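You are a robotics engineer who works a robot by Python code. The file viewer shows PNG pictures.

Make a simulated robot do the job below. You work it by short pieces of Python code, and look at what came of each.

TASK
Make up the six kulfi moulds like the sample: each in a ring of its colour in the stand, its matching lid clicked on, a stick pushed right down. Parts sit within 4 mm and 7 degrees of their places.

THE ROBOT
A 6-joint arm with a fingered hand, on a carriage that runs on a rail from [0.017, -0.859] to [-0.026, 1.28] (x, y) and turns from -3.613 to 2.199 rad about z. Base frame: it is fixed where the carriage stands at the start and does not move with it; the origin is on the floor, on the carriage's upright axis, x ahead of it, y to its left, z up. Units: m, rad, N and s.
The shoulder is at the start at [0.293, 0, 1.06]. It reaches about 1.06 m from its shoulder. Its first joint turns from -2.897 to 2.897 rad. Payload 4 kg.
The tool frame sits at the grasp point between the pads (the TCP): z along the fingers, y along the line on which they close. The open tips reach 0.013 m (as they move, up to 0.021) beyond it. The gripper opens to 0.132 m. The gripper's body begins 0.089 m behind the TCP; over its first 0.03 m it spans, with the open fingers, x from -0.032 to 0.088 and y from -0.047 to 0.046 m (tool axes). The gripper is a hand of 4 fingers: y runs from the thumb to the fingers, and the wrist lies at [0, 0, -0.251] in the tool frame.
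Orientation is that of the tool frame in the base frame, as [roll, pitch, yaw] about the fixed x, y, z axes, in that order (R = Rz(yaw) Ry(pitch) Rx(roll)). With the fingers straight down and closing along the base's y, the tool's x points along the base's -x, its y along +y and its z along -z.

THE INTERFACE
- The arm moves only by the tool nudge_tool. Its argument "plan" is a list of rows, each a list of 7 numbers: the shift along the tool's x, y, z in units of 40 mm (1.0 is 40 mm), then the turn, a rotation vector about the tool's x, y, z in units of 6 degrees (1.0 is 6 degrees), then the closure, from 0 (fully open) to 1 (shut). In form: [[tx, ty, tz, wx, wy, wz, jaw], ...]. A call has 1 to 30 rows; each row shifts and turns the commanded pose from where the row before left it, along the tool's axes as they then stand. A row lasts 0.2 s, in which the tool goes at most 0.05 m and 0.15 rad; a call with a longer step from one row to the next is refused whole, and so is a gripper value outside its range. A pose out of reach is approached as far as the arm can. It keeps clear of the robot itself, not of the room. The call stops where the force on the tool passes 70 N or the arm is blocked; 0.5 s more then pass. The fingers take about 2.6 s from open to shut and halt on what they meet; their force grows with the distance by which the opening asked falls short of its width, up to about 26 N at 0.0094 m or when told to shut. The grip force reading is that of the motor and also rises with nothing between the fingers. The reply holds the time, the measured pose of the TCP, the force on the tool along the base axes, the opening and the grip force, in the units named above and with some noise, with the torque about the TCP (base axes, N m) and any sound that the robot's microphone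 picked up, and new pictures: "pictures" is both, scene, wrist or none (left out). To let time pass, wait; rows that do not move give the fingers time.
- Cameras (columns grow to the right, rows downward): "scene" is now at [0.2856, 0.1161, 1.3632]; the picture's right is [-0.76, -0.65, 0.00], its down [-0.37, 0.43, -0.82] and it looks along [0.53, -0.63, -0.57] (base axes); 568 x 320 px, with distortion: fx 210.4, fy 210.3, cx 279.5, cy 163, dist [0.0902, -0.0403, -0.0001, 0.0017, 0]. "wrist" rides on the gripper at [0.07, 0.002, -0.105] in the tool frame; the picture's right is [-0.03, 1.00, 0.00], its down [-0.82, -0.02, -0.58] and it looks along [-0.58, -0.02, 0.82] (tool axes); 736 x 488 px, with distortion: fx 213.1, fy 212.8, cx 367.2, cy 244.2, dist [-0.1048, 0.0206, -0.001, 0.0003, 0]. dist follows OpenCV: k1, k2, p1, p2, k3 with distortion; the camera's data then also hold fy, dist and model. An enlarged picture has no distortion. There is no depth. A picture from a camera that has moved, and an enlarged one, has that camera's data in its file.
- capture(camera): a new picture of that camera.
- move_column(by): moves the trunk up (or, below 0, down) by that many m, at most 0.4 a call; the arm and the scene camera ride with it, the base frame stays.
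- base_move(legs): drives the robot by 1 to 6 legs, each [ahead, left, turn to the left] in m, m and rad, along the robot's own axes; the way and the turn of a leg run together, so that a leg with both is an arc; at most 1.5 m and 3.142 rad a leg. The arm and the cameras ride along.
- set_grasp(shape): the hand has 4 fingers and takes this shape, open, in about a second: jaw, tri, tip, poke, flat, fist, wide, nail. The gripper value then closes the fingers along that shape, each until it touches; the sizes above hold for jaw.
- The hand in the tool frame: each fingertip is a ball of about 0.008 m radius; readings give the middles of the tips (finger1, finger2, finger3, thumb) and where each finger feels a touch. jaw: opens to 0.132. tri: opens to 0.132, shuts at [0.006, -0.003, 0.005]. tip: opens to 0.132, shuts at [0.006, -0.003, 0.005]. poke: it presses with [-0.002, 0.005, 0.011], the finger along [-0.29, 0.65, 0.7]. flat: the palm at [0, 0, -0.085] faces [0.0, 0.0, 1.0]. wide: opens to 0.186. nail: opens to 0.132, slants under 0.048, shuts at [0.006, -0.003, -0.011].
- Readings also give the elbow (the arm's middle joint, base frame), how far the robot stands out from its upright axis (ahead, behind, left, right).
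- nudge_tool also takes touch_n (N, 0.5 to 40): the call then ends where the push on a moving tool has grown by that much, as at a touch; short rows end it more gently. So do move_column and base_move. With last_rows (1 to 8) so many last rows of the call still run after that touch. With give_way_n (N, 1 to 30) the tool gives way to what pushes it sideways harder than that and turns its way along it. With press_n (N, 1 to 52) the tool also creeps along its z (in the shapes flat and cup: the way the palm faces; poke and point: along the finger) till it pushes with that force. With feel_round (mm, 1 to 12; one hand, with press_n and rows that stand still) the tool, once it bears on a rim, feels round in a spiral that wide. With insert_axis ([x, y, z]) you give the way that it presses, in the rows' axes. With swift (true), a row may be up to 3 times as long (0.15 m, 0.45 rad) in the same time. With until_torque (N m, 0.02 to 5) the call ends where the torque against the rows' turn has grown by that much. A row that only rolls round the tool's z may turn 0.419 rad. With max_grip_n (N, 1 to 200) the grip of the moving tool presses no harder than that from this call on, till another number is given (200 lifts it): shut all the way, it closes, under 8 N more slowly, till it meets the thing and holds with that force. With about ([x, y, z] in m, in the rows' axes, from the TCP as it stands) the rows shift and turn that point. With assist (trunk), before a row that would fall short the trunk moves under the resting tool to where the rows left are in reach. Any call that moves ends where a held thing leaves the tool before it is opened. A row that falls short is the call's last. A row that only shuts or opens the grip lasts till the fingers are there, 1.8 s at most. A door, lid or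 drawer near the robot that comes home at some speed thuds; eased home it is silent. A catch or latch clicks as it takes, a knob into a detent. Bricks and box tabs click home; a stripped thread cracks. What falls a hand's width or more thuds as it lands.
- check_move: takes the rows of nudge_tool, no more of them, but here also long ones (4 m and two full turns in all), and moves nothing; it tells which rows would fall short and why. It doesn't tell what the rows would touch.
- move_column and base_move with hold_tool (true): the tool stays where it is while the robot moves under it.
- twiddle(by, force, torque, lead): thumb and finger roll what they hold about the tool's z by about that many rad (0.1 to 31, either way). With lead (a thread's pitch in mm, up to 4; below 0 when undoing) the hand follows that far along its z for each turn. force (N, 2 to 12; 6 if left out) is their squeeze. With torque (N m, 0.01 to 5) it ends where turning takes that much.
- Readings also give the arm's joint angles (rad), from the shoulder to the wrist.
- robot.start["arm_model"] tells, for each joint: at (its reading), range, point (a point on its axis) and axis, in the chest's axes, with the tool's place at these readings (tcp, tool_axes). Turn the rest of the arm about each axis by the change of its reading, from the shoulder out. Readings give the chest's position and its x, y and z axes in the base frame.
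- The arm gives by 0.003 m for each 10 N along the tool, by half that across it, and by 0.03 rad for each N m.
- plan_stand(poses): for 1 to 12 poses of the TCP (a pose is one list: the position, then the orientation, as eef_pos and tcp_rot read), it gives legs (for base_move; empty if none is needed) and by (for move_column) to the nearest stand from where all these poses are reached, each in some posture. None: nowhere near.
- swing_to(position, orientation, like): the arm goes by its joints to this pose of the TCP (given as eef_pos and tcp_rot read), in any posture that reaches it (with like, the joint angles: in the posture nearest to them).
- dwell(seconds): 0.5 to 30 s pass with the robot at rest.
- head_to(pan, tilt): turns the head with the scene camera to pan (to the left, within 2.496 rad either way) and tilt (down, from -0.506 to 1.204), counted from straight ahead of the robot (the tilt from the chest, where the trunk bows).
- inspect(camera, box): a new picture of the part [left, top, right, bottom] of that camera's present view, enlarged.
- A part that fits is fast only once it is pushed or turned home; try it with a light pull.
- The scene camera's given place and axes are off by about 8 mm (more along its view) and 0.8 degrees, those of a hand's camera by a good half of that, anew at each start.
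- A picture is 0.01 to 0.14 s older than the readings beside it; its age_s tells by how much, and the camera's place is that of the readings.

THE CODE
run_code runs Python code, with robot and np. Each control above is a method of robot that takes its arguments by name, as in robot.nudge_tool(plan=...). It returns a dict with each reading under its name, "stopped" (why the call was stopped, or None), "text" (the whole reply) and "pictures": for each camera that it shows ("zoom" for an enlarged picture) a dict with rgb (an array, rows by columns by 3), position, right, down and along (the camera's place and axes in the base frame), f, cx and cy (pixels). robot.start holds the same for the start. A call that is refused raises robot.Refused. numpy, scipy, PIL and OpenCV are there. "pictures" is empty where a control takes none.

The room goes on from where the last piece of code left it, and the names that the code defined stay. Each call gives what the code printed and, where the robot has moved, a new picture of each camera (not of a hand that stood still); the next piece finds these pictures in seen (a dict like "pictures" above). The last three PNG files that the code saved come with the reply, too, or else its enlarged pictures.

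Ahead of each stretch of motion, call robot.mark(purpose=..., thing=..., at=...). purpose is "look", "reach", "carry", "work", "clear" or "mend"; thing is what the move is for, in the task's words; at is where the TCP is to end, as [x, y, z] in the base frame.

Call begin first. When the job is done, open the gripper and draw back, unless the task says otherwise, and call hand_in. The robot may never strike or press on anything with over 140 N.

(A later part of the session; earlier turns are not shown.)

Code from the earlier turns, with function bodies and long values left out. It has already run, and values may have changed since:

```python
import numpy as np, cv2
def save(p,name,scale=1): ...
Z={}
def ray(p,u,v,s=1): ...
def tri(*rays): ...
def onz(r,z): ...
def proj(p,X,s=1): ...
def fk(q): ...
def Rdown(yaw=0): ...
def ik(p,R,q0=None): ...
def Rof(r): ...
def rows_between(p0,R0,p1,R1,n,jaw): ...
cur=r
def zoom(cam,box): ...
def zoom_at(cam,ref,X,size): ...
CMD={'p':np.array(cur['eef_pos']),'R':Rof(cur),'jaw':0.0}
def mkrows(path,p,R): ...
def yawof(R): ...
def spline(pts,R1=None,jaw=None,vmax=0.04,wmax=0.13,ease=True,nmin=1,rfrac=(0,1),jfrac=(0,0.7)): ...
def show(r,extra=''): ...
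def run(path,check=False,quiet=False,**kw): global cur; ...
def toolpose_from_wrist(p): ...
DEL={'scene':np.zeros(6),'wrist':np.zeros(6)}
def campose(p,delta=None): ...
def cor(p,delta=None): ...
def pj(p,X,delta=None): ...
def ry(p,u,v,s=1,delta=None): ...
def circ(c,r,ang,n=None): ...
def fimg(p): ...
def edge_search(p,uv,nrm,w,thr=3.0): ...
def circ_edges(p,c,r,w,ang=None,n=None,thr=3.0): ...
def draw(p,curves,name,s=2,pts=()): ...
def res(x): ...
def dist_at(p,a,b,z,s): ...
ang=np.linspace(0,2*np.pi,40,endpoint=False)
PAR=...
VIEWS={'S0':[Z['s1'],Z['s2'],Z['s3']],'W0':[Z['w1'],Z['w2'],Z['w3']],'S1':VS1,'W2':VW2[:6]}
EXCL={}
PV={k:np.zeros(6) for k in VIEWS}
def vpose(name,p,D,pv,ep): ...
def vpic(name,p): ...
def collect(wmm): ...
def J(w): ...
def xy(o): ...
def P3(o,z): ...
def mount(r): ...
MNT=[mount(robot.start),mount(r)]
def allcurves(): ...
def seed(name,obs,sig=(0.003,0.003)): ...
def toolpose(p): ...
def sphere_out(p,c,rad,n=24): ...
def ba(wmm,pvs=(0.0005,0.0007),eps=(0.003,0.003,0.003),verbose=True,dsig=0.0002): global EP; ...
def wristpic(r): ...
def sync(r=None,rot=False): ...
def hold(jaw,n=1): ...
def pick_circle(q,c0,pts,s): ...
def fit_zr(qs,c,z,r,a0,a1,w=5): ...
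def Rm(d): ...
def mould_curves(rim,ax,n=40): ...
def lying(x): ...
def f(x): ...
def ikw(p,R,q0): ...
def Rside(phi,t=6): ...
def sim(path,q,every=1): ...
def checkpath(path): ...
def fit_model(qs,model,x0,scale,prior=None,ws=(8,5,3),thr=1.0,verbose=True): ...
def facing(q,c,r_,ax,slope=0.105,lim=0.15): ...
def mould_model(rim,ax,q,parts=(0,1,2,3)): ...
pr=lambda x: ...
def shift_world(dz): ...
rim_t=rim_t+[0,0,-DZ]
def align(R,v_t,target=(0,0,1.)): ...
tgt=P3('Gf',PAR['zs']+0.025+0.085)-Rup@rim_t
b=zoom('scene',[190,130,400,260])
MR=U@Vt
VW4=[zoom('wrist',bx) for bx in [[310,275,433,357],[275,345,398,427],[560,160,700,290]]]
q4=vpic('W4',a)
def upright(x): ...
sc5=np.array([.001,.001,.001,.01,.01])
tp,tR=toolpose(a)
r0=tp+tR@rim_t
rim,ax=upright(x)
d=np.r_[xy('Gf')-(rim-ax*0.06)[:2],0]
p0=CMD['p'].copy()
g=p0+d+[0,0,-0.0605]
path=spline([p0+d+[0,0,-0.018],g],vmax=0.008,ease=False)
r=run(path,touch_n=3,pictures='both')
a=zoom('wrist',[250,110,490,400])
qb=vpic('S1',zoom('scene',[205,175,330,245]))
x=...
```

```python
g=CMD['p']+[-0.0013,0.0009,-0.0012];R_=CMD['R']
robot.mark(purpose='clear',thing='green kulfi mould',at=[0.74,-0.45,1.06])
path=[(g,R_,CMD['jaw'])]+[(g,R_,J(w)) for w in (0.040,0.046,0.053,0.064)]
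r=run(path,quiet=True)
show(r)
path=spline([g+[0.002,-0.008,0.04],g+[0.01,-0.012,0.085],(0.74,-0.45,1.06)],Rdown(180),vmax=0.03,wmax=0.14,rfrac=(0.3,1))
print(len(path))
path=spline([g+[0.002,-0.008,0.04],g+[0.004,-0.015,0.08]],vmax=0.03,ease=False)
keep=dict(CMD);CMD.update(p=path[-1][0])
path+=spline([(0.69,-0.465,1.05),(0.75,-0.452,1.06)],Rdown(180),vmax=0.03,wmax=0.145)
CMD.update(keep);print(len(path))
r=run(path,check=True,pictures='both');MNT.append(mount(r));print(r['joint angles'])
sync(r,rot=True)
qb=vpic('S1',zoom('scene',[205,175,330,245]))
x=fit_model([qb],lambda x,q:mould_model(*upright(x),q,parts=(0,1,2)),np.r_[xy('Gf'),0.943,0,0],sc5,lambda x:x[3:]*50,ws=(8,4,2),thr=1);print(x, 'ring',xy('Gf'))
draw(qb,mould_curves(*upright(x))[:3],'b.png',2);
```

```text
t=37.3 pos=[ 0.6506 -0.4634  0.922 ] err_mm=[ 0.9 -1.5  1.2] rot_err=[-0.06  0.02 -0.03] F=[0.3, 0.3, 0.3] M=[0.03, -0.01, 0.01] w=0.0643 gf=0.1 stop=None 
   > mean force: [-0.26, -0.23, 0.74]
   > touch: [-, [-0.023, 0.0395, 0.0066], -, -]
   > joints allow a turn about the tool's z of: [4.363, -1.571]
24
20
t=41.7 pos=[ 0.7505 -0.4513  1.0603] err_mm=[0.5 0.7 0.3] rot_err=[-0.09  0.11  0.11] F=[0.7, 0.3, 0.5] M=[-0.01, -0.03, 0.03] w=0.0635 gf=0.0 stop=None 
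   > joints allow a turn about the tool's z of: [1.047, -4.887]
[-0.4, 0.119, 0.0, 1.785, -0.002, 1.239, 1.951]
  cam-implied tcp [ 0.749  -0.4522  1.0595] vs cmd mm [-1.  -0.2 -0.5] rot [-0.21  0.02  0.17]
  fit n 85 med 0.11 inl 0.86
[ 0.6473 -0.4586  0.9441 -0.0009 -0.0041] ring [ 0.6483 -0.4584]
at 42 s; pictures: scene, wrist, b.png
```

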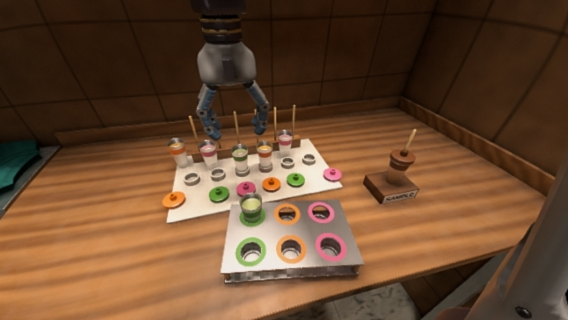

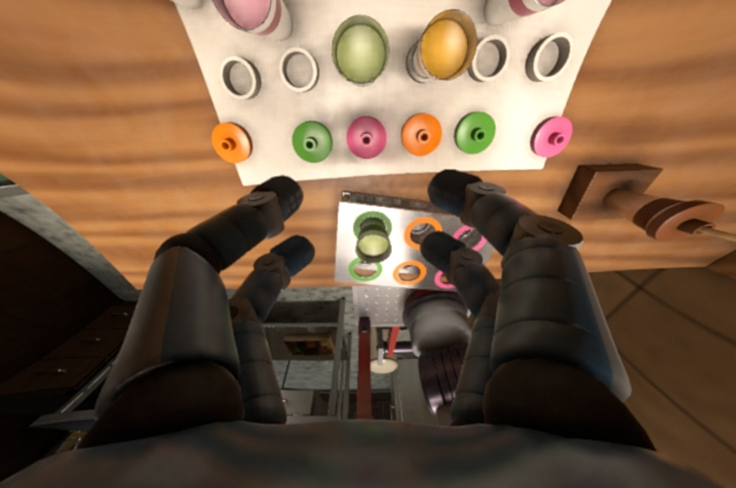

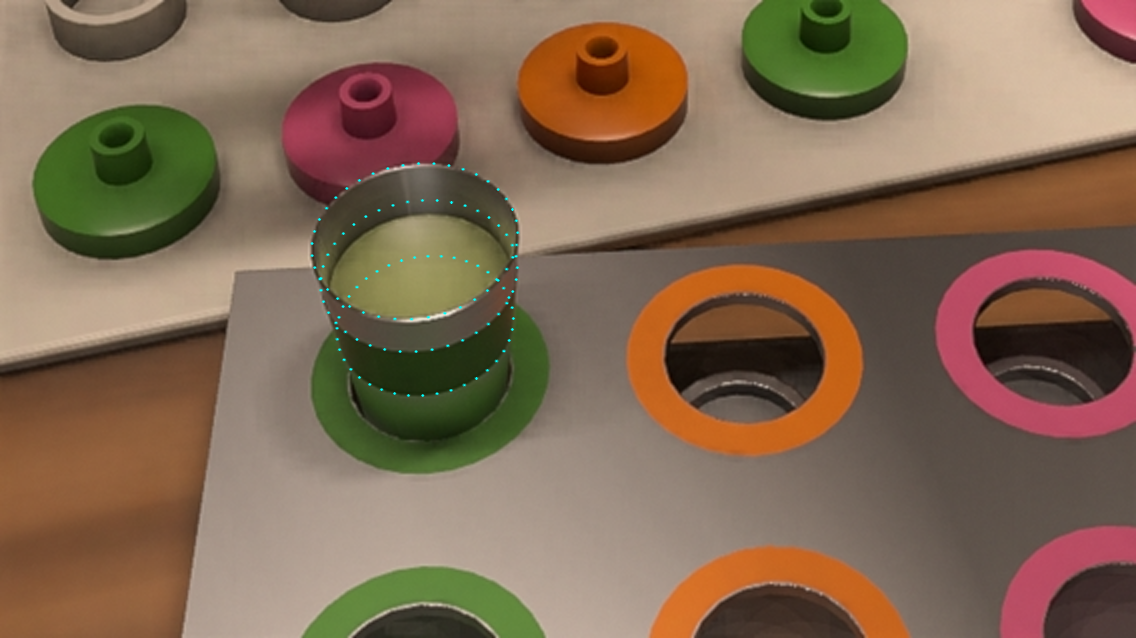

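```python
W5=wristpic(r)
VW5=[zoom('wrist',bx) for bx in [[195,40,345,175],[315,0,485,113],[290,100,413,182],[395,95,518,177],[470,20,610,170],[335,200,458,290]]]
VIEWS['W5']=VW5;PV['W5']=np.zeros(6)
EXCL['W5']={'Gf','Of','Pf','Pn','mG2','mO1','mP1','mP2','c5'}
ba(3,verbose=False,pvs=(0.002,0.002));ba(2,verbose=False,pvs=(0.001,0.001));ba(1.2,pvs=(0.001,0.001))
print('wrist offset in tool',MR@DEL['wrist'][:3])
draw(vpic('W5',VW5[1]),allcurves(),'a.png',1.5);draw(vpic('W5',VW5[2]),allcurves(),'b.png',1.5)
robot.mark(purpose='reach',thing='green kulfi mould',at=list(P3('mG1',0.99)))
r=robot.set_grasp(shape='tri');print(r['fingertips'],r['width'],r['eef_pos']);CMD['jaw']=0.0
save(zoom('scene',[170,40,290,150]),'c.png',2)
```

```text
scene [-0.002   0.0065  0.0066 -0.011   0.0096  0.0081] 
wrist [ 0.0006  0.0042  0.0118 -0.007  -0.0024  0.0069] sd [0.0006 0.0006 0.0011 0.0006 0.0007 0.001 ] 
EP [-0.0007 -0.0001 -0.0012] dcon [-0.0306 -0.0009 -0.0024  0.0466  0.0287 -0.0166]
S0 1963 med|r| 0.16 [ 0.5514  0.5908 -0.478   0.4018 -0.9971 -0.8049]
W0 2291 med|r| 0.16 [-0.057   0.1032  0.1157  0.1608 -0.3248  0.2144]
S1 2096 med|r| 0.2 [-0.1786 -0.0151  0.2548 -0.1551  0.2063  0.1701]
W2 1466 med|r| 0.18 [-0.26    0.9103 -0.6924 -0.8903  0.2225  0.4258]
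W3 239 med|r| 0.21 [ 0.7297 -0.556   0.6733  0.3238  0.6704 -0.2839]
W4 179 med|r| 0.44 [-0.3777 -0.274   0.1449 -0.3048 -0.2433  0.2632]
W5 1045 med|r| 0.27 [-0.017  -0.0669  0.0859  0.5669 -0.3745 -0.4777]
{'zs': 0.8952, 'Ro': 0.0283, 'Ri': 0.0193, 'zc': 0.8726, 'Rc': 0.0207, 'Rci': 0.0168, 'zl': 0.8667, 'Rl': 0.0255, 'zn': 0.8798, 'Rh': 0.0045, 'Rn': 0.0074, 'Rm': 0.0227, 'Gf.x': 0.6482, 'Gf.y': -0.4583, 'Of.x': 0.636, 'Of.y': -0.5323, 'Pf.x': 0.6238, 'Pf.y': -0.6062, 'Gn.x': 0.5693, 'Gn.y': -0.4453, 'On.x': 0.557, 'On.y': -0.5193, 'Pn.x': 0.5448, 'Pn.y': -0.5933, 'c1.x': 0.8377, 'c1.y': -0.3107, 'c2.x': 0.84, 'c2.y': -0.3807, 'c5.x': 0.8467, 'c5.y': -0.5906, 'c6.x': 0.8488, 'c6.y': -0.6605, 'lidO1.x': 0.7686, 'lidO1.y': -0.2748, 'lidG1.x': 0.762, 'lidG1.y': -0.3831, 'lidP1.x': 0.7642, 'lidP1.y': -0.4531, 'lidO2.x': 0.7664, 'lidO2.y': -0.5231, 'lidG2.x': 0.7686, 'lidG2.y': -0.5931, 'lidP2.x': 0.7661, 'lidP2.y': -0.7023, 'mO1.x': 0.9141, 'mO1.y': -0.2791, 'mO1.z': 0.9425, 'mP1.x': 0.8839, 'mP1.y': -0.365, 'mP1.z': 0.9424, 'mG1.x': 0.842, 'mG1.y': -0.4506, 'mG1.z': 0.9427, 'mO2.x': 0.8442, 'mO2.y': -0.5204, 'mO2.z': 0.9428, 'mP2.x': 0.8905, 'mP2.y': -0.5921, 'mP2.z': 0.9427, 'mG2.x': 0.9535, 'mG2.y': -0.766, 'mG2.z': 0.9341}
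sd ring 0.0005942595833153925 0.0006530260958244104 0.0009861683918761966
wrist offset in tool [-0.0103  0.0004  0.0072]
[[0.0182, 0.0731, 0.0063], [-0.0184, 0.0732, 0.0062], [-0.0182, -0.0738, 0.006], [0.0175, -0.074, 0.0062]] 0.131 [0.7504, -0.4512, 1.0603]
at 43 s; pictures: scene, wrist, a.png, b.png, c.png
```

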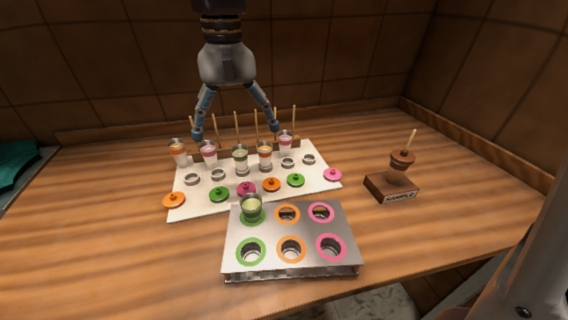

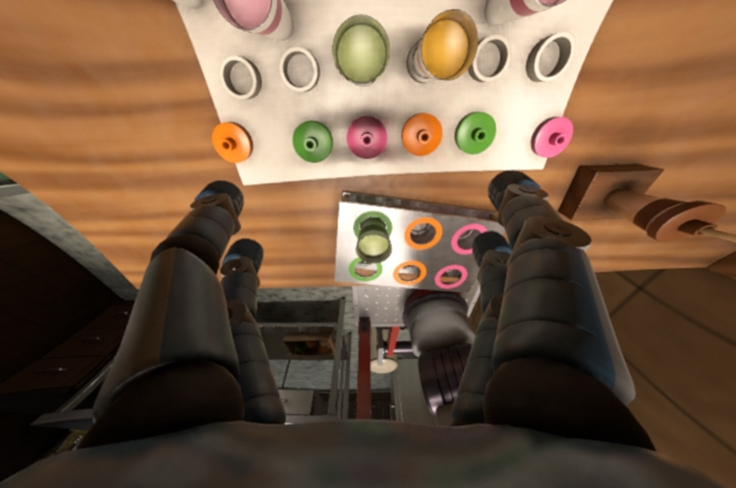

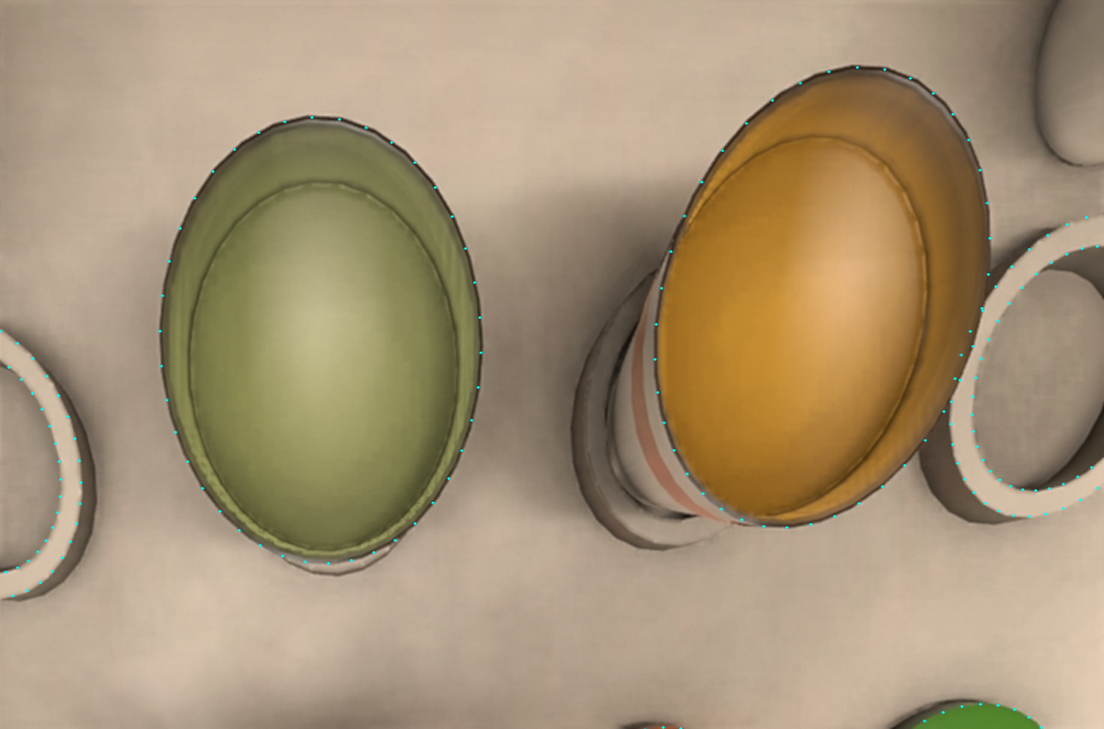

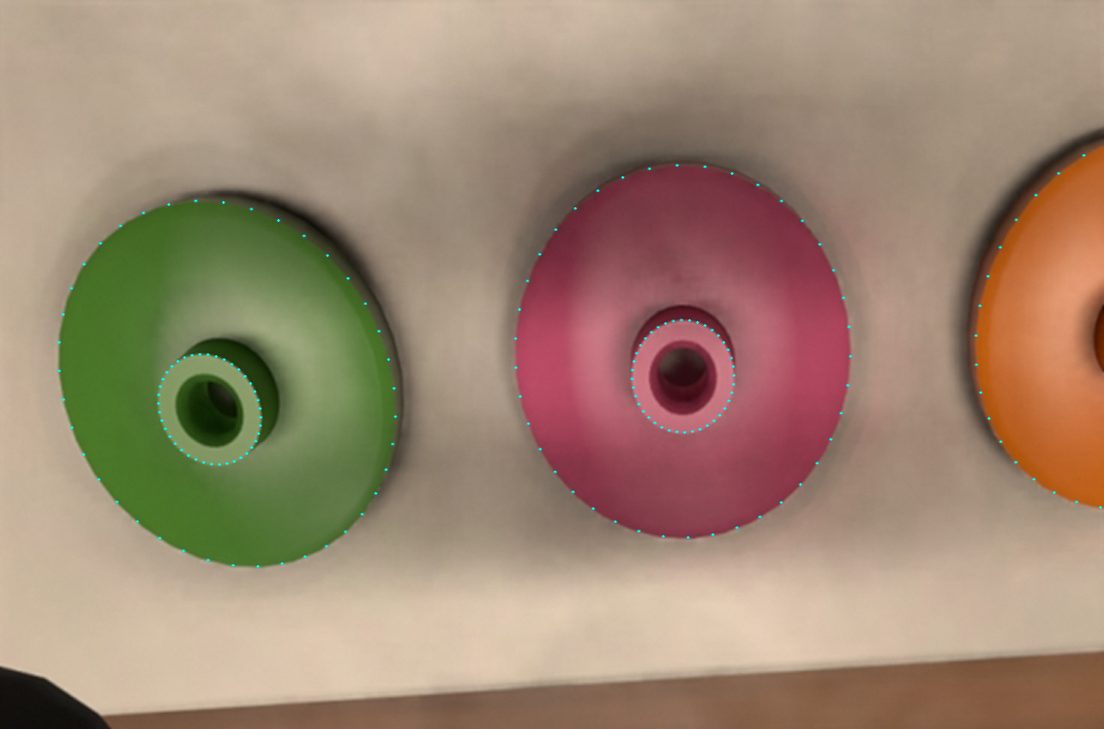

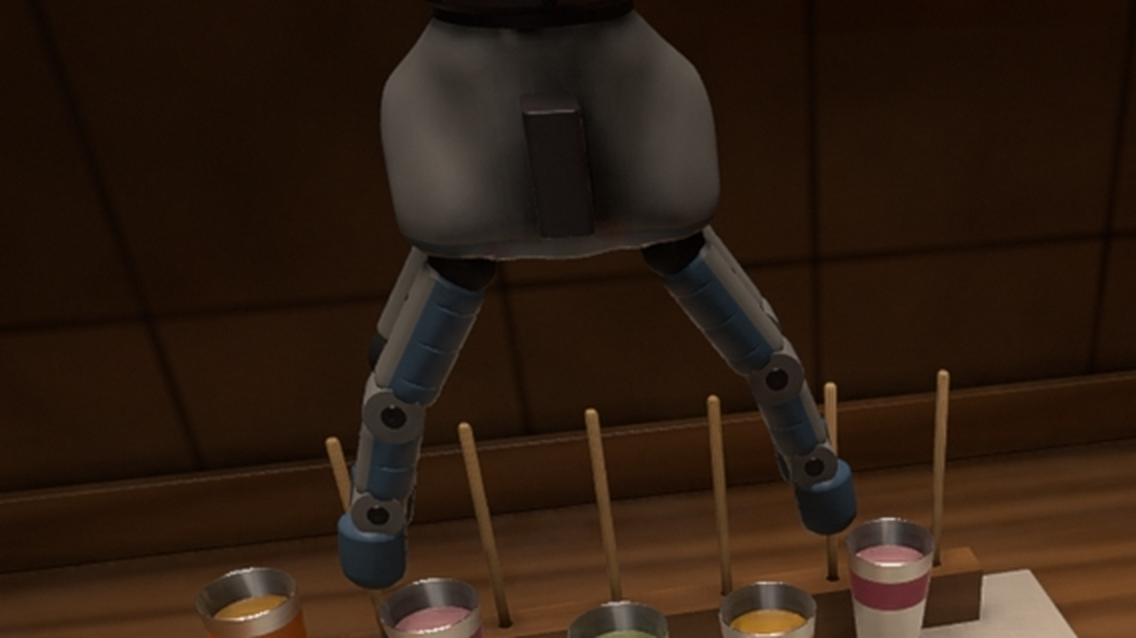

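```python
g=P3('mG1',0.975)
robot.mark(purpose='reach',thing='green kulfi mould',at=list(g))
path=spline([(0.815,-0.451,1.03),g],Rdown(180),jaw=J(0.064),vmax=0.02,jfrac=(0,0.2))
print(len(path))
r=run(path,pictures='both');MNT.append(mount(r));print(r['fingertips'])
sync(r,rot=True)
save(zoom('scene',[190,80,300,175]),'b.png',2)
a=zoom('wrist',[200,110,540,330]);save(a,'a.png',1.5)
```

```text
9
t=44.8 pos=[ 0.8425 -0.4514  0.9775] err_mm=[ 0.5 -0.8  2.5] rot_err=[0.03 0.11 0.17] F=[0.2, 0.1, -0.8] M=[0.03, 0.0, -0.02] w=0.0642 gf=0.1 stop=None 
   > joints allow a turn about the tool's z of: [1.047, -4.887]
[[0.0175, 0.0401, 0.0048], [-0.0182, 0.0397, 0.0046], [-0.0184, -0.0403, 0.0051], [0.0184, -0.0415, 0.0055]]
  cam-implied tcp [ 0.8418 -0.4502  0.9758] vs cmd mm [-0.2  0.4  0.8] rot [-0.03  0.04  0.26]
at 45 s; pictures: scene, wrist, b.png, a.png
```

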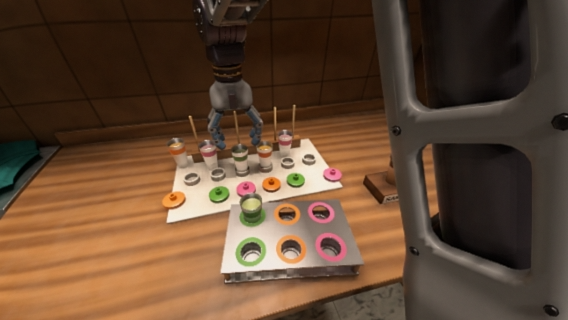

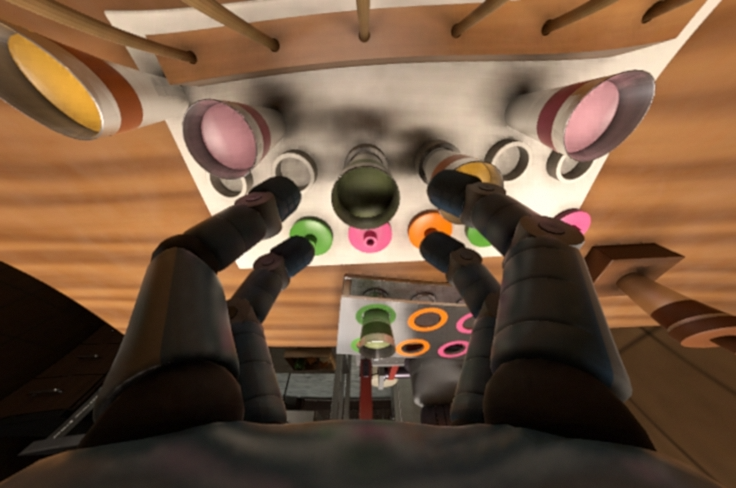

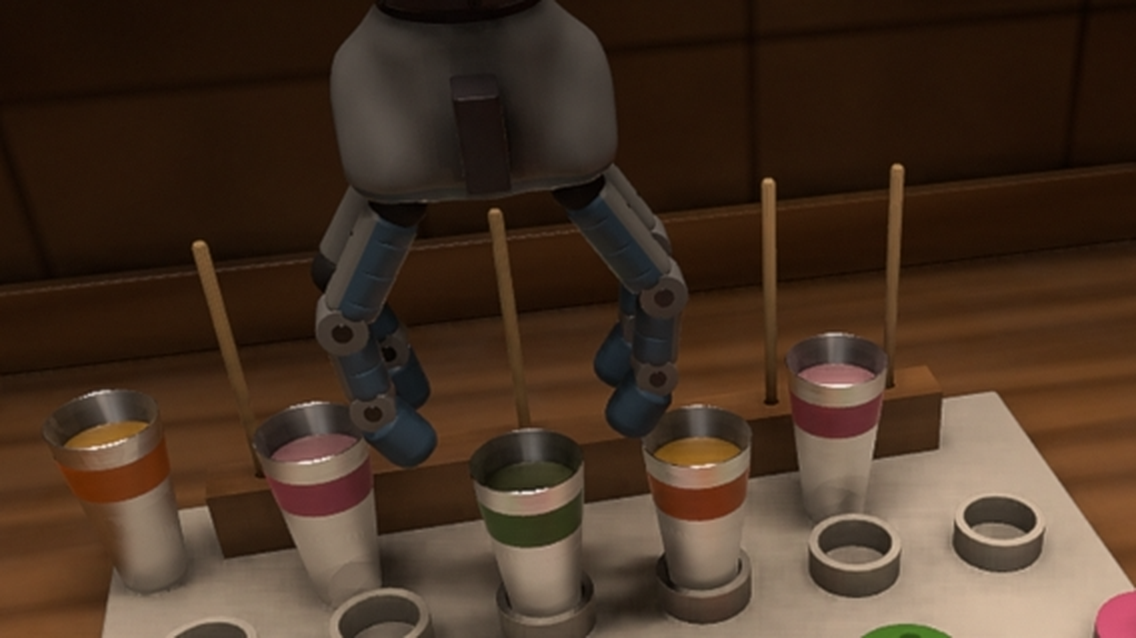

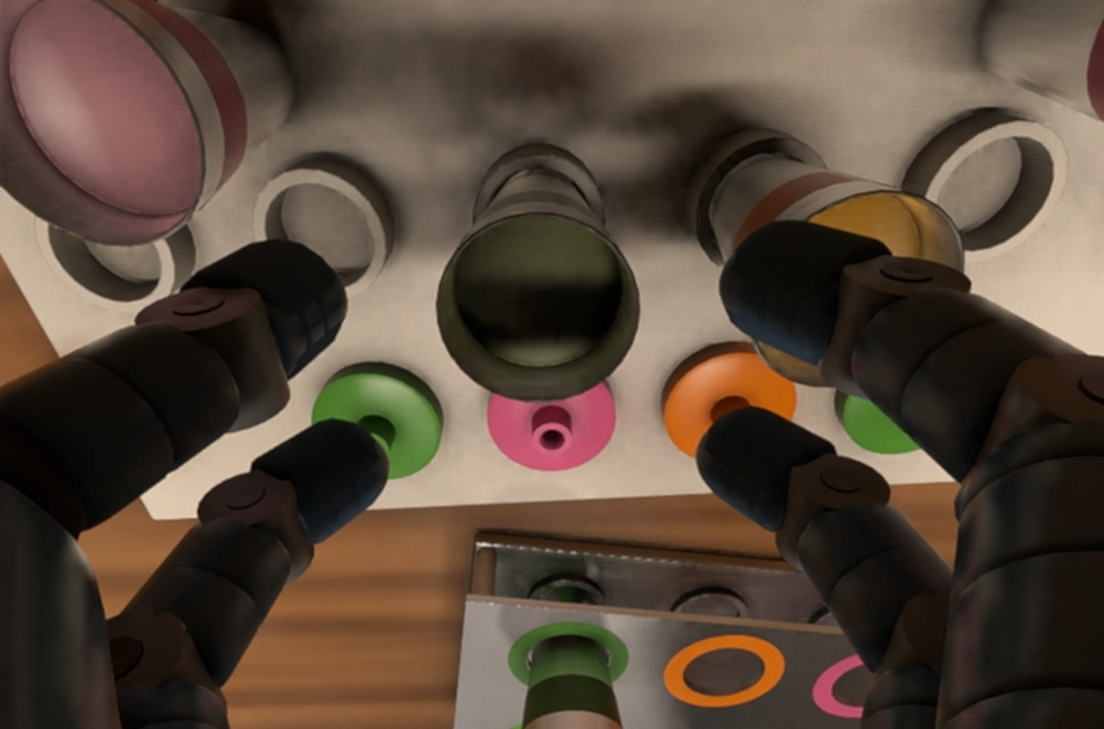

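```python
def on_tool_plane(q,u,v,s,tp,tR,axis,val):
    o,d=ry(q,u,v,s);o=tR.T@(o-tp);d=tR.T@d;return o+d*(val-o[axis])/d[axis]
qs=vpic('S1',zoom('scene',[190,80,300,175]))
tp,tR=toolpose(a)
for nm,u,v in [('L pin1',341,333),('L pin2',373,413),('R pin1',664,298),('R pin2',657,378)]:
    print(nm,on_tool_plane(qs,u,v,2,tp,tR,0,-0.0275))
for nm,u,v in [('L base',397,215),('R base',582,195),('L tip',410,442),('R tip',632,413)]:
    print(nm,on_tool_plane(qs,u,v,2,tp,tR,0,-0.018))
# pins of the +x fingers from the wrist camera, at several openings
for nm,p,u,v in [('64 thumb',a,199,306),('64 f1',a,909,270),('64 f3',a,246,496),('64 f2',a,840,477)]:
    t_,R_=toolpose(p);print(nm,on_tool_plane(p,u,v,1.5,t_,R_,0,0.0275 if nm[3:] in('thumb','f1') else -0.0085))
p=VIEWS['W4'][0];t_,R_=toolpose(p)
for nm,u,v in [('39 thumb pin2',331,219),('39 f1 pin2',768,195),('39 f1 pin1',944,282)]: print(nm,on_tool_plane(q4,u,v,1.5,t_,R_,0,0.0275))
for nm,u,v in [('39 f3 pin2',370,367),('39 f2 pin2',718,356),('39 f3 pin1',257,484)]: print(nm,on_tool_plane(q4,u,v,1.5,t_,R_,0,-0.0085))
cv=[]
for sx in(-1,1):
  for sy in(-1,1):
    cv+=[sphere_out(qs,tp+tR@np.array([0.018*sx,0.0402*sy,0.005]),0.008)]
draw(qs,cv,'b.png',2);
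save(zoom('scene',[205,115,270,150]),'c.png',2)
```

```text
L pin1 [-0.0275 -0.0558 -0.0474]
L pin2 [-0.0275 -0.0511 -0.014 ]
R pin1 [-0.0275  0.057  -0.0468]
R pin2 [-0.0275  0.0524 -0.014 ]
L base [-0.018  -0.0304 -0.0841]
R base [-0.018   0.0322 -0.0847]
L tip [-0.018  -0.0411  0.0063]
R tip [-0.018   0.0429  0.0059]
64 thumb [ 0.0275 -0.0449 -0.0186]
64 f1 [ 0.0275  0.0519 -0.0141]
64 f3 [-0.0085 -0.0511 -0.0154]
64 f2 [-0.0085  0.051  -0.0146]
39 thumb pin2 [ 0.0275 -0.0362 -0.0163]
39 f1 pin2 [ 0.0275  0.0408 -0.0118]
39 f1 pin1 [ 0.0275  0.0511 -0.0435]
39 f3 pin2 [-0.0085 -0.0391 -0.0129]
39 f2 pin2 [-0.0085  0.0379 -0.0124]
39 f3 pin1 [-0.0085 -0.0497 -0.0438]
at 45 s; pictures: b.png, c.png
```

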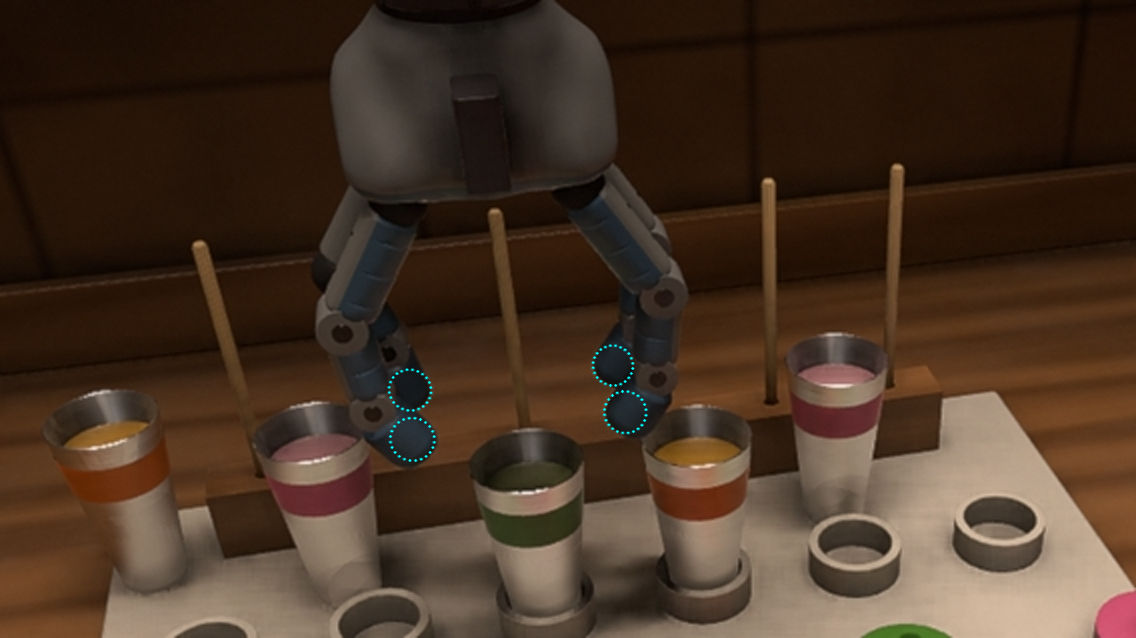

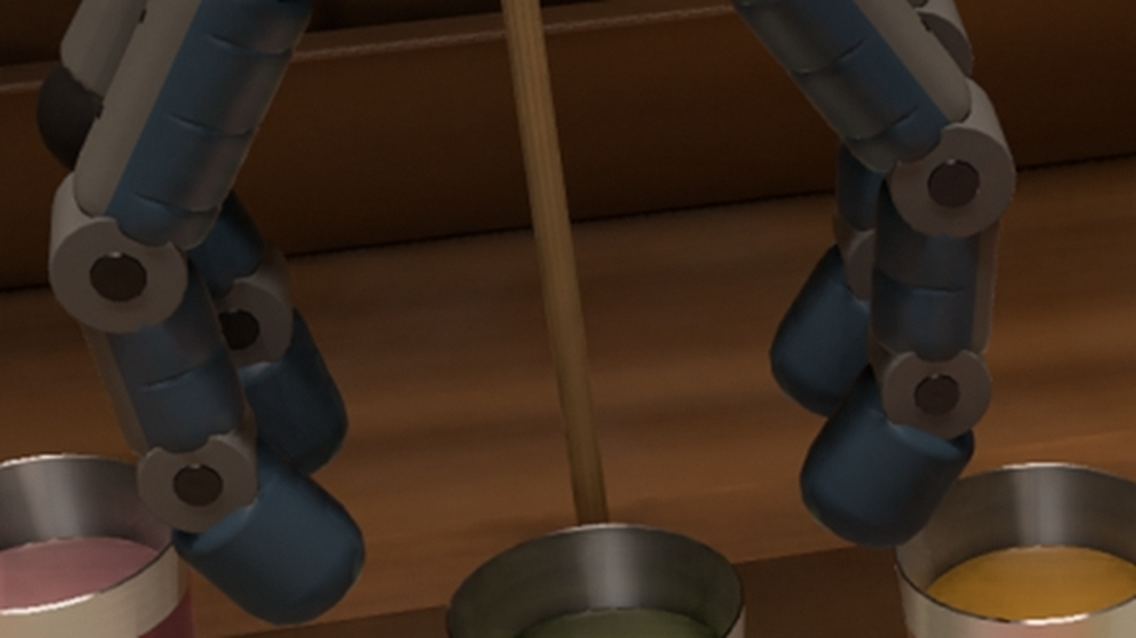

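```python
def finger_pts(sx,sy,yt):
    k=0.04-yt;th=(sx>0 and sy<0)
    P=np.array([[yt,0.005,0.0085],[yt+0.0115+k*0.23,-0.014+k*0.12,0.010],[0.0565-k*0.4+(0.008 if th else 0),-0.047+k*0.2,0.0115],[0.031,-0.085,0.012]])
    t=np.linspace(0,3,31);Q=np.stack([np.interp(t,range(4),P[:,i]) for i in range(3)],1)
    return np.c_[np.full(len(t),0.018*sx),sy*Q[:,0],Q[:,1]],Q[:,2]
def hand_pts(yts):
    P=[];Rr=[]
    for (sx,sy),ys in zip([(1,1),(-1,1),(-1,-1),(1,-1)],yts):
        for yt in ys:
            a_,b_=finger_pts(sx,sy,yt);P.append(a_);Rr.append(b_)
    gx,gy=np.meshgrid(np.linspace(-0.028,0.084,15),np.linspace(-0.043,0.043,11))
    P.append(np.c_[gx.ravel(),gy.ravel(),np.full(gx.size,-0.093)]);Rr.append(np.full(gx.size,0.004))
    return np.vstack(P),np.concatenate(Rr)
def clear(p,R,HP,obst):
    X=p+HP[0]@R.T;best=(1,None)
    for nm,(c,ztop,rad) in obst.items():
        dr=np.linalg.norm(X[:,:2]-c,axis=1)-rad;dz=X[:,2]-ztop
        d=np.where(dz>0,np.hypot(np.maximum(dr,0),dz),dr)-HP[1]
        if d.min()<best[0]: best=(d.min(),nm)
    return best
# sticks
STK={}
qm=vpic('S1',Z['t_mid'])
for k,(u,v) in {'st2':(95,91),'st3':(232,76),'st4':(363,62),'st5':(489,47),'st6':(611,34)}.items():
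    w_={'st2':('w3',505,657),'st3':('w3',371,661),'st4':('w3',237,664),'st5':('w2',614,651),'st6':('w2',486,654)}[k]
    STK[k]=tri(ry(qm,u,v,2),ry(vpic('W0',Z[w_[0]]),w_[1],w_[2],1.5))[0]
STK['st1']=tri(ry(vpic('S0',Z['s1']),365,110,2),ry(vpic('W0',Z['w3']),641,654,1.5))[0]
print(STK)
OB={k:(v[:2],1.009,0.003) for k,v in STK.items()}
for m in ['mO1','mP1','mG1','mO2','mP2']: OB[m]=(xy(m),0.9427,0.023)
OB['Gf']=(xy('Gf'),0.9435,0.023)
PIN=np.array([0.018,0,0.005])
def scan(c,z,obst,HP,yaws=range(120,361,15),off=PIN):
    return ' '.join(f"{y}:{clear(np.r_[c,z]-Rdown(y)@off,Rdown(y),HP,obst)[0]*1000:.0f}" for y in yaws)
HPm=hand_pts([[0.036],[0.036,0.02,0.006],[0.036,0.02,0.006],[0.036]])
ob=dict(OB)
for m,ring in [('mG1','Gn'),('mO2','Of'),('mP2','Pf'),('mP1','Pn'),('mO1','On')]:
    del ob[m]
    print(m,scan(xy(m),0.9427-0.013,ob,HPm));print('  ',ring,scan(xy(ring),0.9435-0.013,ob,HPm))
    ob[ring]=(xy(ring),0.9435,0.023)
```

```text
{'st2': array([ 0.9353, -0.3929,  1.0066]), 'st3': array([ 0.9365, -0.4528,  1.0069]), 'st4': array([ 0.9363, -0.5125,  1.0075]), 'st5': array([ 0.9393, -0.5724,  1.0074]), 'st6': array([ 0.9414, -0.6322,  1.0071]), 'st1': array([ 0.9324, -0.3324,  1.007 ])}
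mG1 120:3 135:10 150:6 165:-3 180:-8 195:-5 210:-15 225:-19 240:-9 255:-2 270:3 285:-0 300:-7 315:-17 330:-18 345:-6 360:-8
   Gn 120:20 135:32 150:44 165:53 180:51 195:41 210:29 225:17 240:7 255:1 270:2 285:-5 300:-10 315:-3 330:6 345:12 360:11
mO2 120:29 135:27 150:18 165:22 180:19 195:10 210:5 225:7 240:-3 255:-5 270:3 285:12 300:14 315:14 330:7 345:-3 360:-5
   Of 120:-10 135:-15 150:-6 165:-3 180:-2 195:5 210:16 225:28 240:33 255:44 270:46 285:37 300:25 315:13 330:3 345:-3 360:-2
mP2 120:-7 135:6 150:14 165:15 180:15 195:15 210:10 225:-2 240:-1 255:-3 270:-10 285:-8 300:-7 315:1 330:-11 345:-8 360:0
   Pf 120:-10 135:-15 150:-6 165:-3 180:-2 195:5 210:16 225:28 240:39 255:48 270:46 285:37 300:25 315:13 330:2 345:-3 360:-2
mP1 120:-10 135:-3 150:11 165:10 180:15 195:15 210:15 225:2 240:-11 255:-1 270:-6 285:-10 300:-9 315:-3 330:-4 345:-12 360:-2
   Pn 120:20 135:29 150:36 165:47 180:51 195:41 210:29 225:17 240:7 255:1 270:2 285:-5 300:-10 315:-3 330:6 345:12 360:11
mO1 120:15 135:15 150:15 165:15 180:4 195:-10 210:-4 225:-3 240:-14 255:-4 270:5 285:9 300:7 315:2 330:-8 345:-10 360:3
   On 120:-10 135:-15 150:-6 165:-3 180:-2 195:-8 210:-15 225:-8 240:1 255:1 270:2 285:-5 300:-10 315:-15 330:-6 345:-3 360:-2
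at 45 s; pictures: none, as the robot has not moved
```

```python
import itertools
def best_yaw(c,z,ob,HP,off=PIN,yaws=range(130,291,5),cap=0.016,pref=180):
    L=[(min(clear(np.r_[c,z]-Rdown(y)@off,Rdown(y),HP,ob)[0],cap)-abs(y-pref)*1e-5,y) for y in yaws]
    y=max(L)[1];return y,round(clear(np.r_[c,z]-Rdown(y)@off,Rdown(y),HP,ob)[0]*1000,1)
for seq in ([('mG1','Gn'),('mO2','Of'),('mP2','Pf'),('mO1','On'),('mP1','Pn')],[('mG1','Gn'),('mO2','Of'),('mP1','Pf'),('mO1','On'),('mP2','Pn')],[('mG1','Gn'),('mO2','Of'),('mO1','On'),('mP1','Pf'),('mP2','Pn')],[('mG1','Gn'),('mO2','On'),('mO1','Of'),('mP1','Pf'),('mP2','Pn')]):
    ob=dict(OB);o=[]
    for m,ring in seq:
        del ob[m];o.append((m,best_yaw(xy(m),0.9297,ob,HPm),ring,best_yaw(xy(ring),0.9305,ob,HPm)));ob[ring]=(xy(ring),0.9435,0.023)
    print(o)
```

```text
[('mG1', (140, np.float64(13.6)), 'Gn', (180, np.float64(50.7))), ('mO2', (180, np.float64(19.4)), 'Of', (210, np.float64(16.1))), ('mP2', (180, np.float64(14.7)), 'Pf', (210, np.float64(16.1))), ('mO1', (140, np.float64(14.7)), 'On', (210, np.float64(16.1))), ('mP1', (180, np.float64(14.7)), 'Pn', (210, np.float64(16.1)))]
[('mG1', (140, np.float64(13.6)), 'Gn', (180, np.float64(50.7))), ('mO2', (180, np.float64(19.4)), 'Of', (210, np.float64(16.1))), ('mP1', (180, np.float64(14.7)), 'Pf', (210, np.float64(16.1))), ('mO1', (165, np.float64(14.8)), 'On', (210, np.float64(16.1))), ('mP2', (180, np.float64(14.7)), 'Pn', (210, np.float64(16.1)))]
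[('mG1', (140, np.float64(13.6)), 'Gn', (180, np.float64(50.7))), ('mO2', (180, np.float64(19.4)), 'Of', (210, np.float64(16.1))), ('mO1', (140, np.float64(14.7)), 'On', (210, np.float64(16.1))), ('mP1', (180, np.float64(14.7)), 'Pf', (210, np.float64(16.1))), ('mP2', (180, np.float64(14.7)), 'Pn', (210, np.float64(16.1)))]
[('mG1', (140, np.float64(13.6)), 'Gn', (180, np.float64(50.7))), ('mO2', (180, np.float64(19.4)), 'On', (210, np.float64(16.1))), ('mO1', (140, np.float64(14.7)), 'Of', (290, np.float64(12.4))), ('mP1', (180, np.float64(14.7)), 'Pf', (210, np.float64(16.1))), ('mP2', (180, np.float64(14.7)), 'Pn', (210, np.float64(16.1)))]
at 45 s; pictures: none, as the robot has not moved
```

```python
def meas_mould(p,c,z,fixz=True,parts=(0,),extra=()):
    x=fit_model([p]+list(extra),lambda x,q:mould_model(*upright(x),q,parts=parts),np.r_[c,z,0,0],sc5,lambda x:np.r_[(x[2]-z)*(3000 if fixz else 100),x[3:]*(1000 if fixz else 50)],ws=(12,6,3),thr=0.7)
    return x
wz=zoom_at('wrist',cor(wristpic(cur)),P3('mG1',0.9427),0.075)
x=meas_mould(wz,xy('mG1'),0.9427);print(x,xy('mG1'))
Rg=Rdown(140);g=np.r_[x[:2],0.9427-0.013]-Rg@PIN
robot.mark(purpose='reach',thing='green kulfi mould',at=list(g))
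path=spline([g+[0,0,0.036],g+[0,0,0.028]],Rg,jaw=J(0.057),vmax=0.012,wmax=0.14,ease=False)
path+=[(g+[0,0,h],Rg,J(0.057)) for h in (0.018,0.008,0.002,0,0)]
path+=[(g,Rg,J(w)) for w in (0.050,0.045,0.041,0.038)]
print(len(path),min(clear(p,R,hand_pts([[0.04]]*4),{k:v for k,v in OB.items() if k!='mG1'})[0] for p,R,j in path))
r=run(path,max_grip_n=10,pictures='both');MNT.append(mount(r));print(r['fingertips'])
wp=sync(r,rot=True)
a=zoom('wrist',[250,110,490,310]);save(a,'a.png',1.5)
save(zoom('scene',[200,115,296,180]),'b.png',2)
```

```text
fit n 57 med 0.16 inl 0.98
[ 0.8435 -0.4498  0.9434 -0.0001 -0.    ] [ 0.842  -0.4506]
15 0.009252623954993216
t=49.3 pos=[ 0.8319 -0.438   0.9352] err_mm=[2.2 0.2 0.5] rot_err=[ 0.36 -0.07 -0.05] F=[-0.8, 0.4, 0.2] M=[-0.01, -0.01, 0.01] w=0.0362 gf=1.2 stop=None 
   > mean force: [0.0, -0.07, 0.2]
   > touch: [[0.0197, 0.02, 0.005], -, -, [0.0182, -0.0224, 0.0044]]
   > joints allow a turn about the tool's z of: [0.349, -5.585]
[[0.0183, 0.0259, 0.005], [-0.0185, 0.0186, 0.0038], [-0.0186, -0.0186, 0.0041], [0.0183, -0.029, 0.0047]]
  cam-implied tcp [ 0.8302 -0.438   0.9339] vs cmd mm [ 0.5  0.2 -0.8] rot [ 0.33 -0.09 -0.03]
at 49 s; pictures: scene, wrist, a.png, b.png
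```

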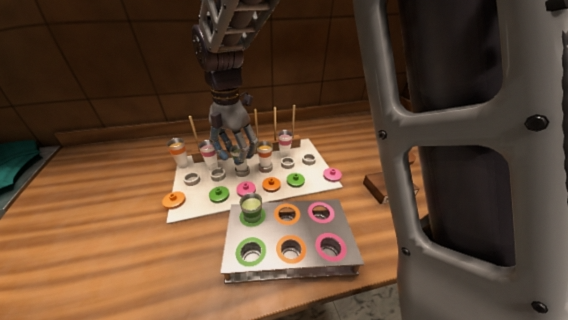

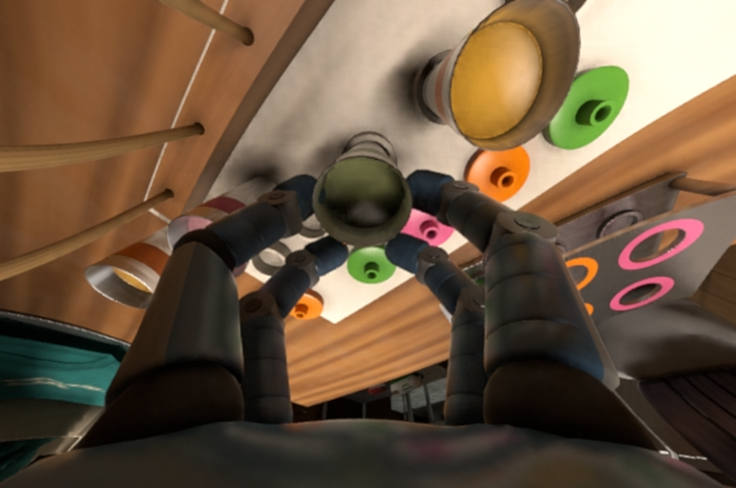

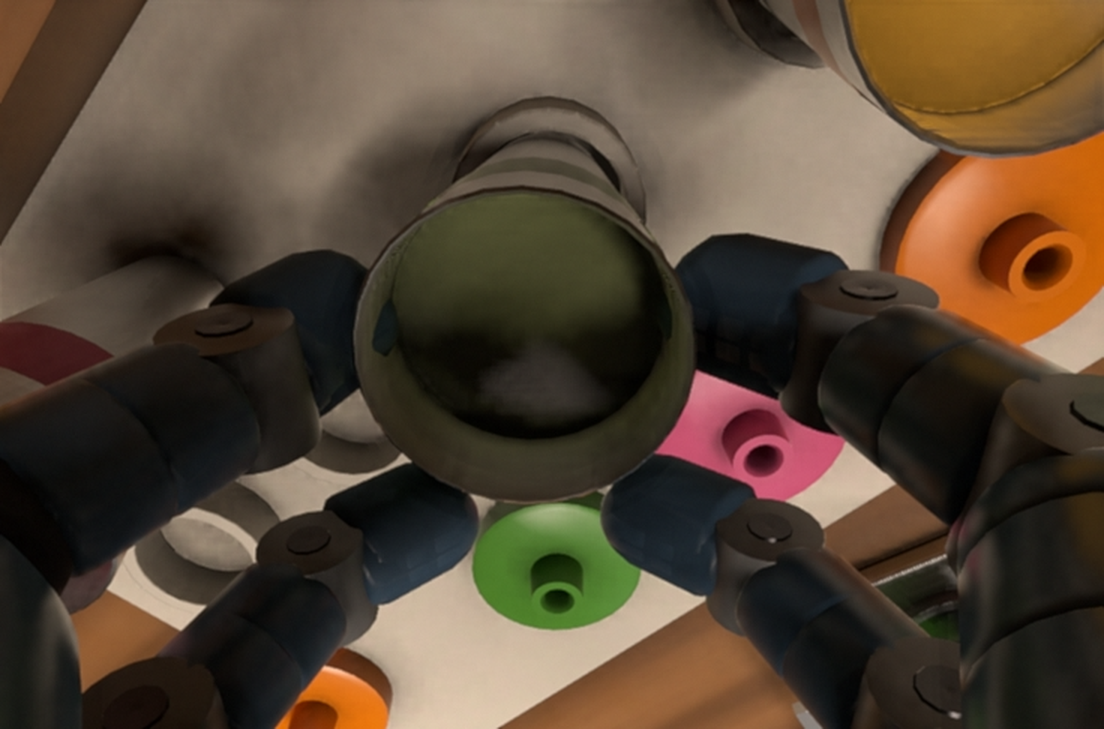

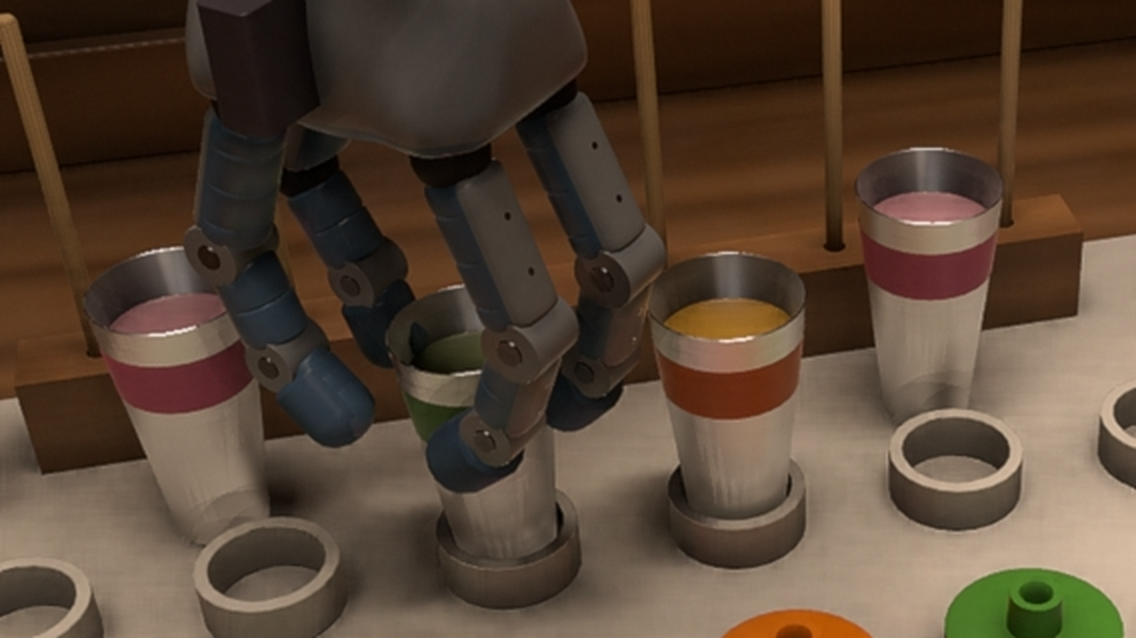

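```python
g=CMD['p'].copy();R_=CMD['R']
r=run([(g,R_,J(0.034)),(g,R_,J(0.031)),(g,R_,J(0.031))],max_grip_n=10,pictures='wrist');print(r['fingertips'])
wz=zoom('wrist',[290,120,440,260])
x=meas_mould(wz,xy('mG1'),0.9427,fixz=False);print(x)
tp,tR=toolpose(wz);rim_t=tR.T@(x[:3]-tp);print(rim_t)
assert r['grip_force']>6 and r['width']>0.03
Rp=Rdown(180);tgt=P3('Gn',PAR['zs']+0.015+0.085)-Rp@rim_t
robot.mark(purpose='carry',thing='green kulfi mould',at=list(tgt))
path=spline([g+[0,0,0.03],g+[-0.01,0,0.07],(0.72,-0.447,1.045),(0.62,-0.445,1.042),tgt+[0.003,0,0.03],tgt],Rp,vmax=0.032,rfrac=(0.15,0.8))
print(len(path))
r=run(path,check=True,pictures='both');MNT.append(mount(r));print(r['fingertips'])
wp=sync(r,rot=True)
a=zoom('wrist',[270,70,470,260]);save(a,'a.png',1.5)
b=zoom('scene',[195,165,320,280]);save(b,'b.png',2)
```

```text
t=50.4 pos=[ 0.8319 -0.438   0.9353] err_mm=[1.7 0.  1.4] rot_err=[ 0.02  0.01 -0.02] F=[0.3, 0.2, -0.1] M=[-0.02, -0.06, 0.0] w=0.0319 gf=2.5 stop=None 
   > mean force: [0.03, 0.04, 0.44]
   > touch: [[0.0188, 0.0205, 0.0054], -, -, [0.0179, -0.0213, 0.0056]]
   > joints allow a turn about the tool's z of: [0.349, -5.585]
[[0.0183, 0.0259, 0.005], [-0.018, 0.0156, 0.003], [-0.0179, -0.0153, 0.0033], [0.0186, -0.0269, 0.0063]]
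  fit n 46 med 0.8 inl 0.57
[ 0.8423 -0.4505  0.9425 -0.064  -0.1173]
[ 0.0172  0.0018 -0.0086]
Traceback (most recent call last):
  File "code44", line 6, in <module>
    assert r['grip_force']>6 and r['width']>0.03
           ^^^^^^^^^^^^^^^^^^^^^^^^^^^^^^^^^^^^^
AssertionError
at 50 s; pictures: scene, wrist, 142_zoom.png
```

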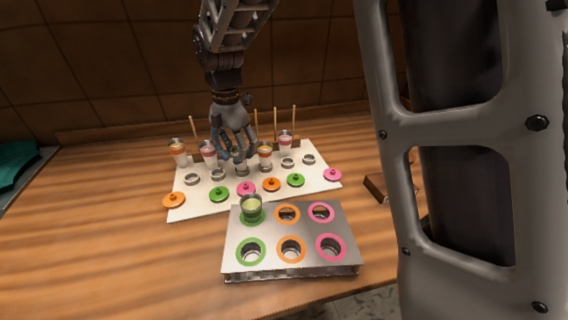

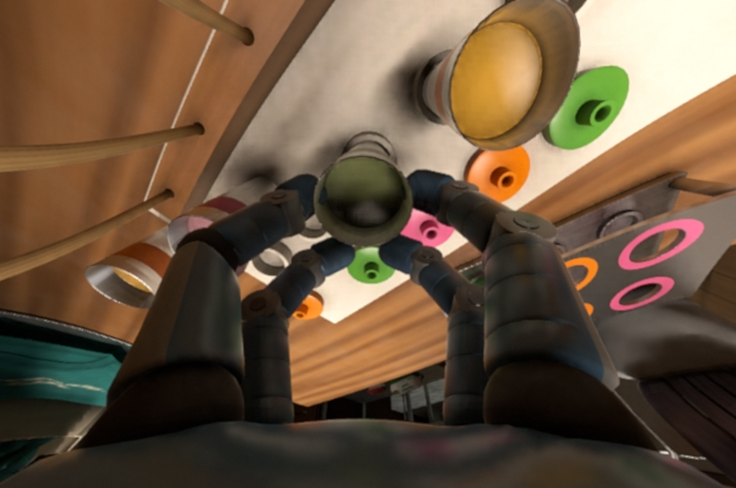

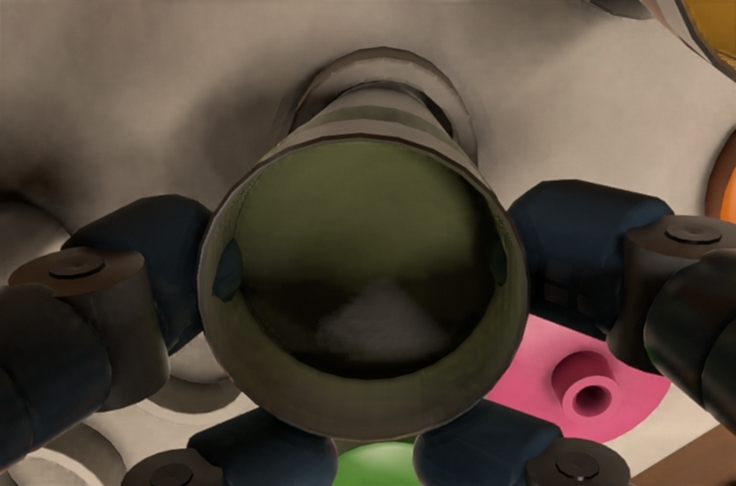

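```python
r=run([(g,R_,J(0.025)),(g,R_,J(0.018)),(g,R_,J(0.012)),(g,R_,J(0.012))],max_grip_n=10,pictures='wrist');print(r['fingertips'])
wz=zoom('wrist',[250,100,490,300]);save(wz,'a.png',1.5)
x=fit_model([wz],lambda x,q:mould_model(*upright(x),q,parts=(0,)),np.r_[xy('mG1'),0.9427,0,0],sc5,lambda x:x[3:]*200,ws=(8,4,3),thr=0.7);print(x)
draw(wz,mould_curves(*upright(x)),'a.png',1.5)
save(zoom('scene',[200,115,296,180]),'b.png',2)
```

```text
t=51.3 pos=[ 0.8319 -0.438   0.935 ] err_mm=[1.7 0.  1.1] rot_err=[-0.07  0.09 -0.02] F=[0.2, 0.1, -0.2] M=[-0.01, -0.02, -0.04] w=0.0299 gf=10.2 stop=None 
   > mean force: [0.09, 0.09, 0.23]
   > touch: [[0.0187, 0.0215, 0.0052], -, -, [0.0179, -0.021, 0.0053]]
   > joints allow a turn about the tool's z of: [0.349, -5.585]
[[0.0183, 0.0259, 0.005], [-0.0177, 0.0069, 0.0], [-0.0178, -0.0069, 0.0012], [0.0184, -0.0268, 0.0055]]
  fit n 35 med 0.65 inl 0.54
[ 0.843  -0.4511  0.9446  0.0002 -0.0005]
at 51 s; pictures: scene, wrist, a.png, b.png
```

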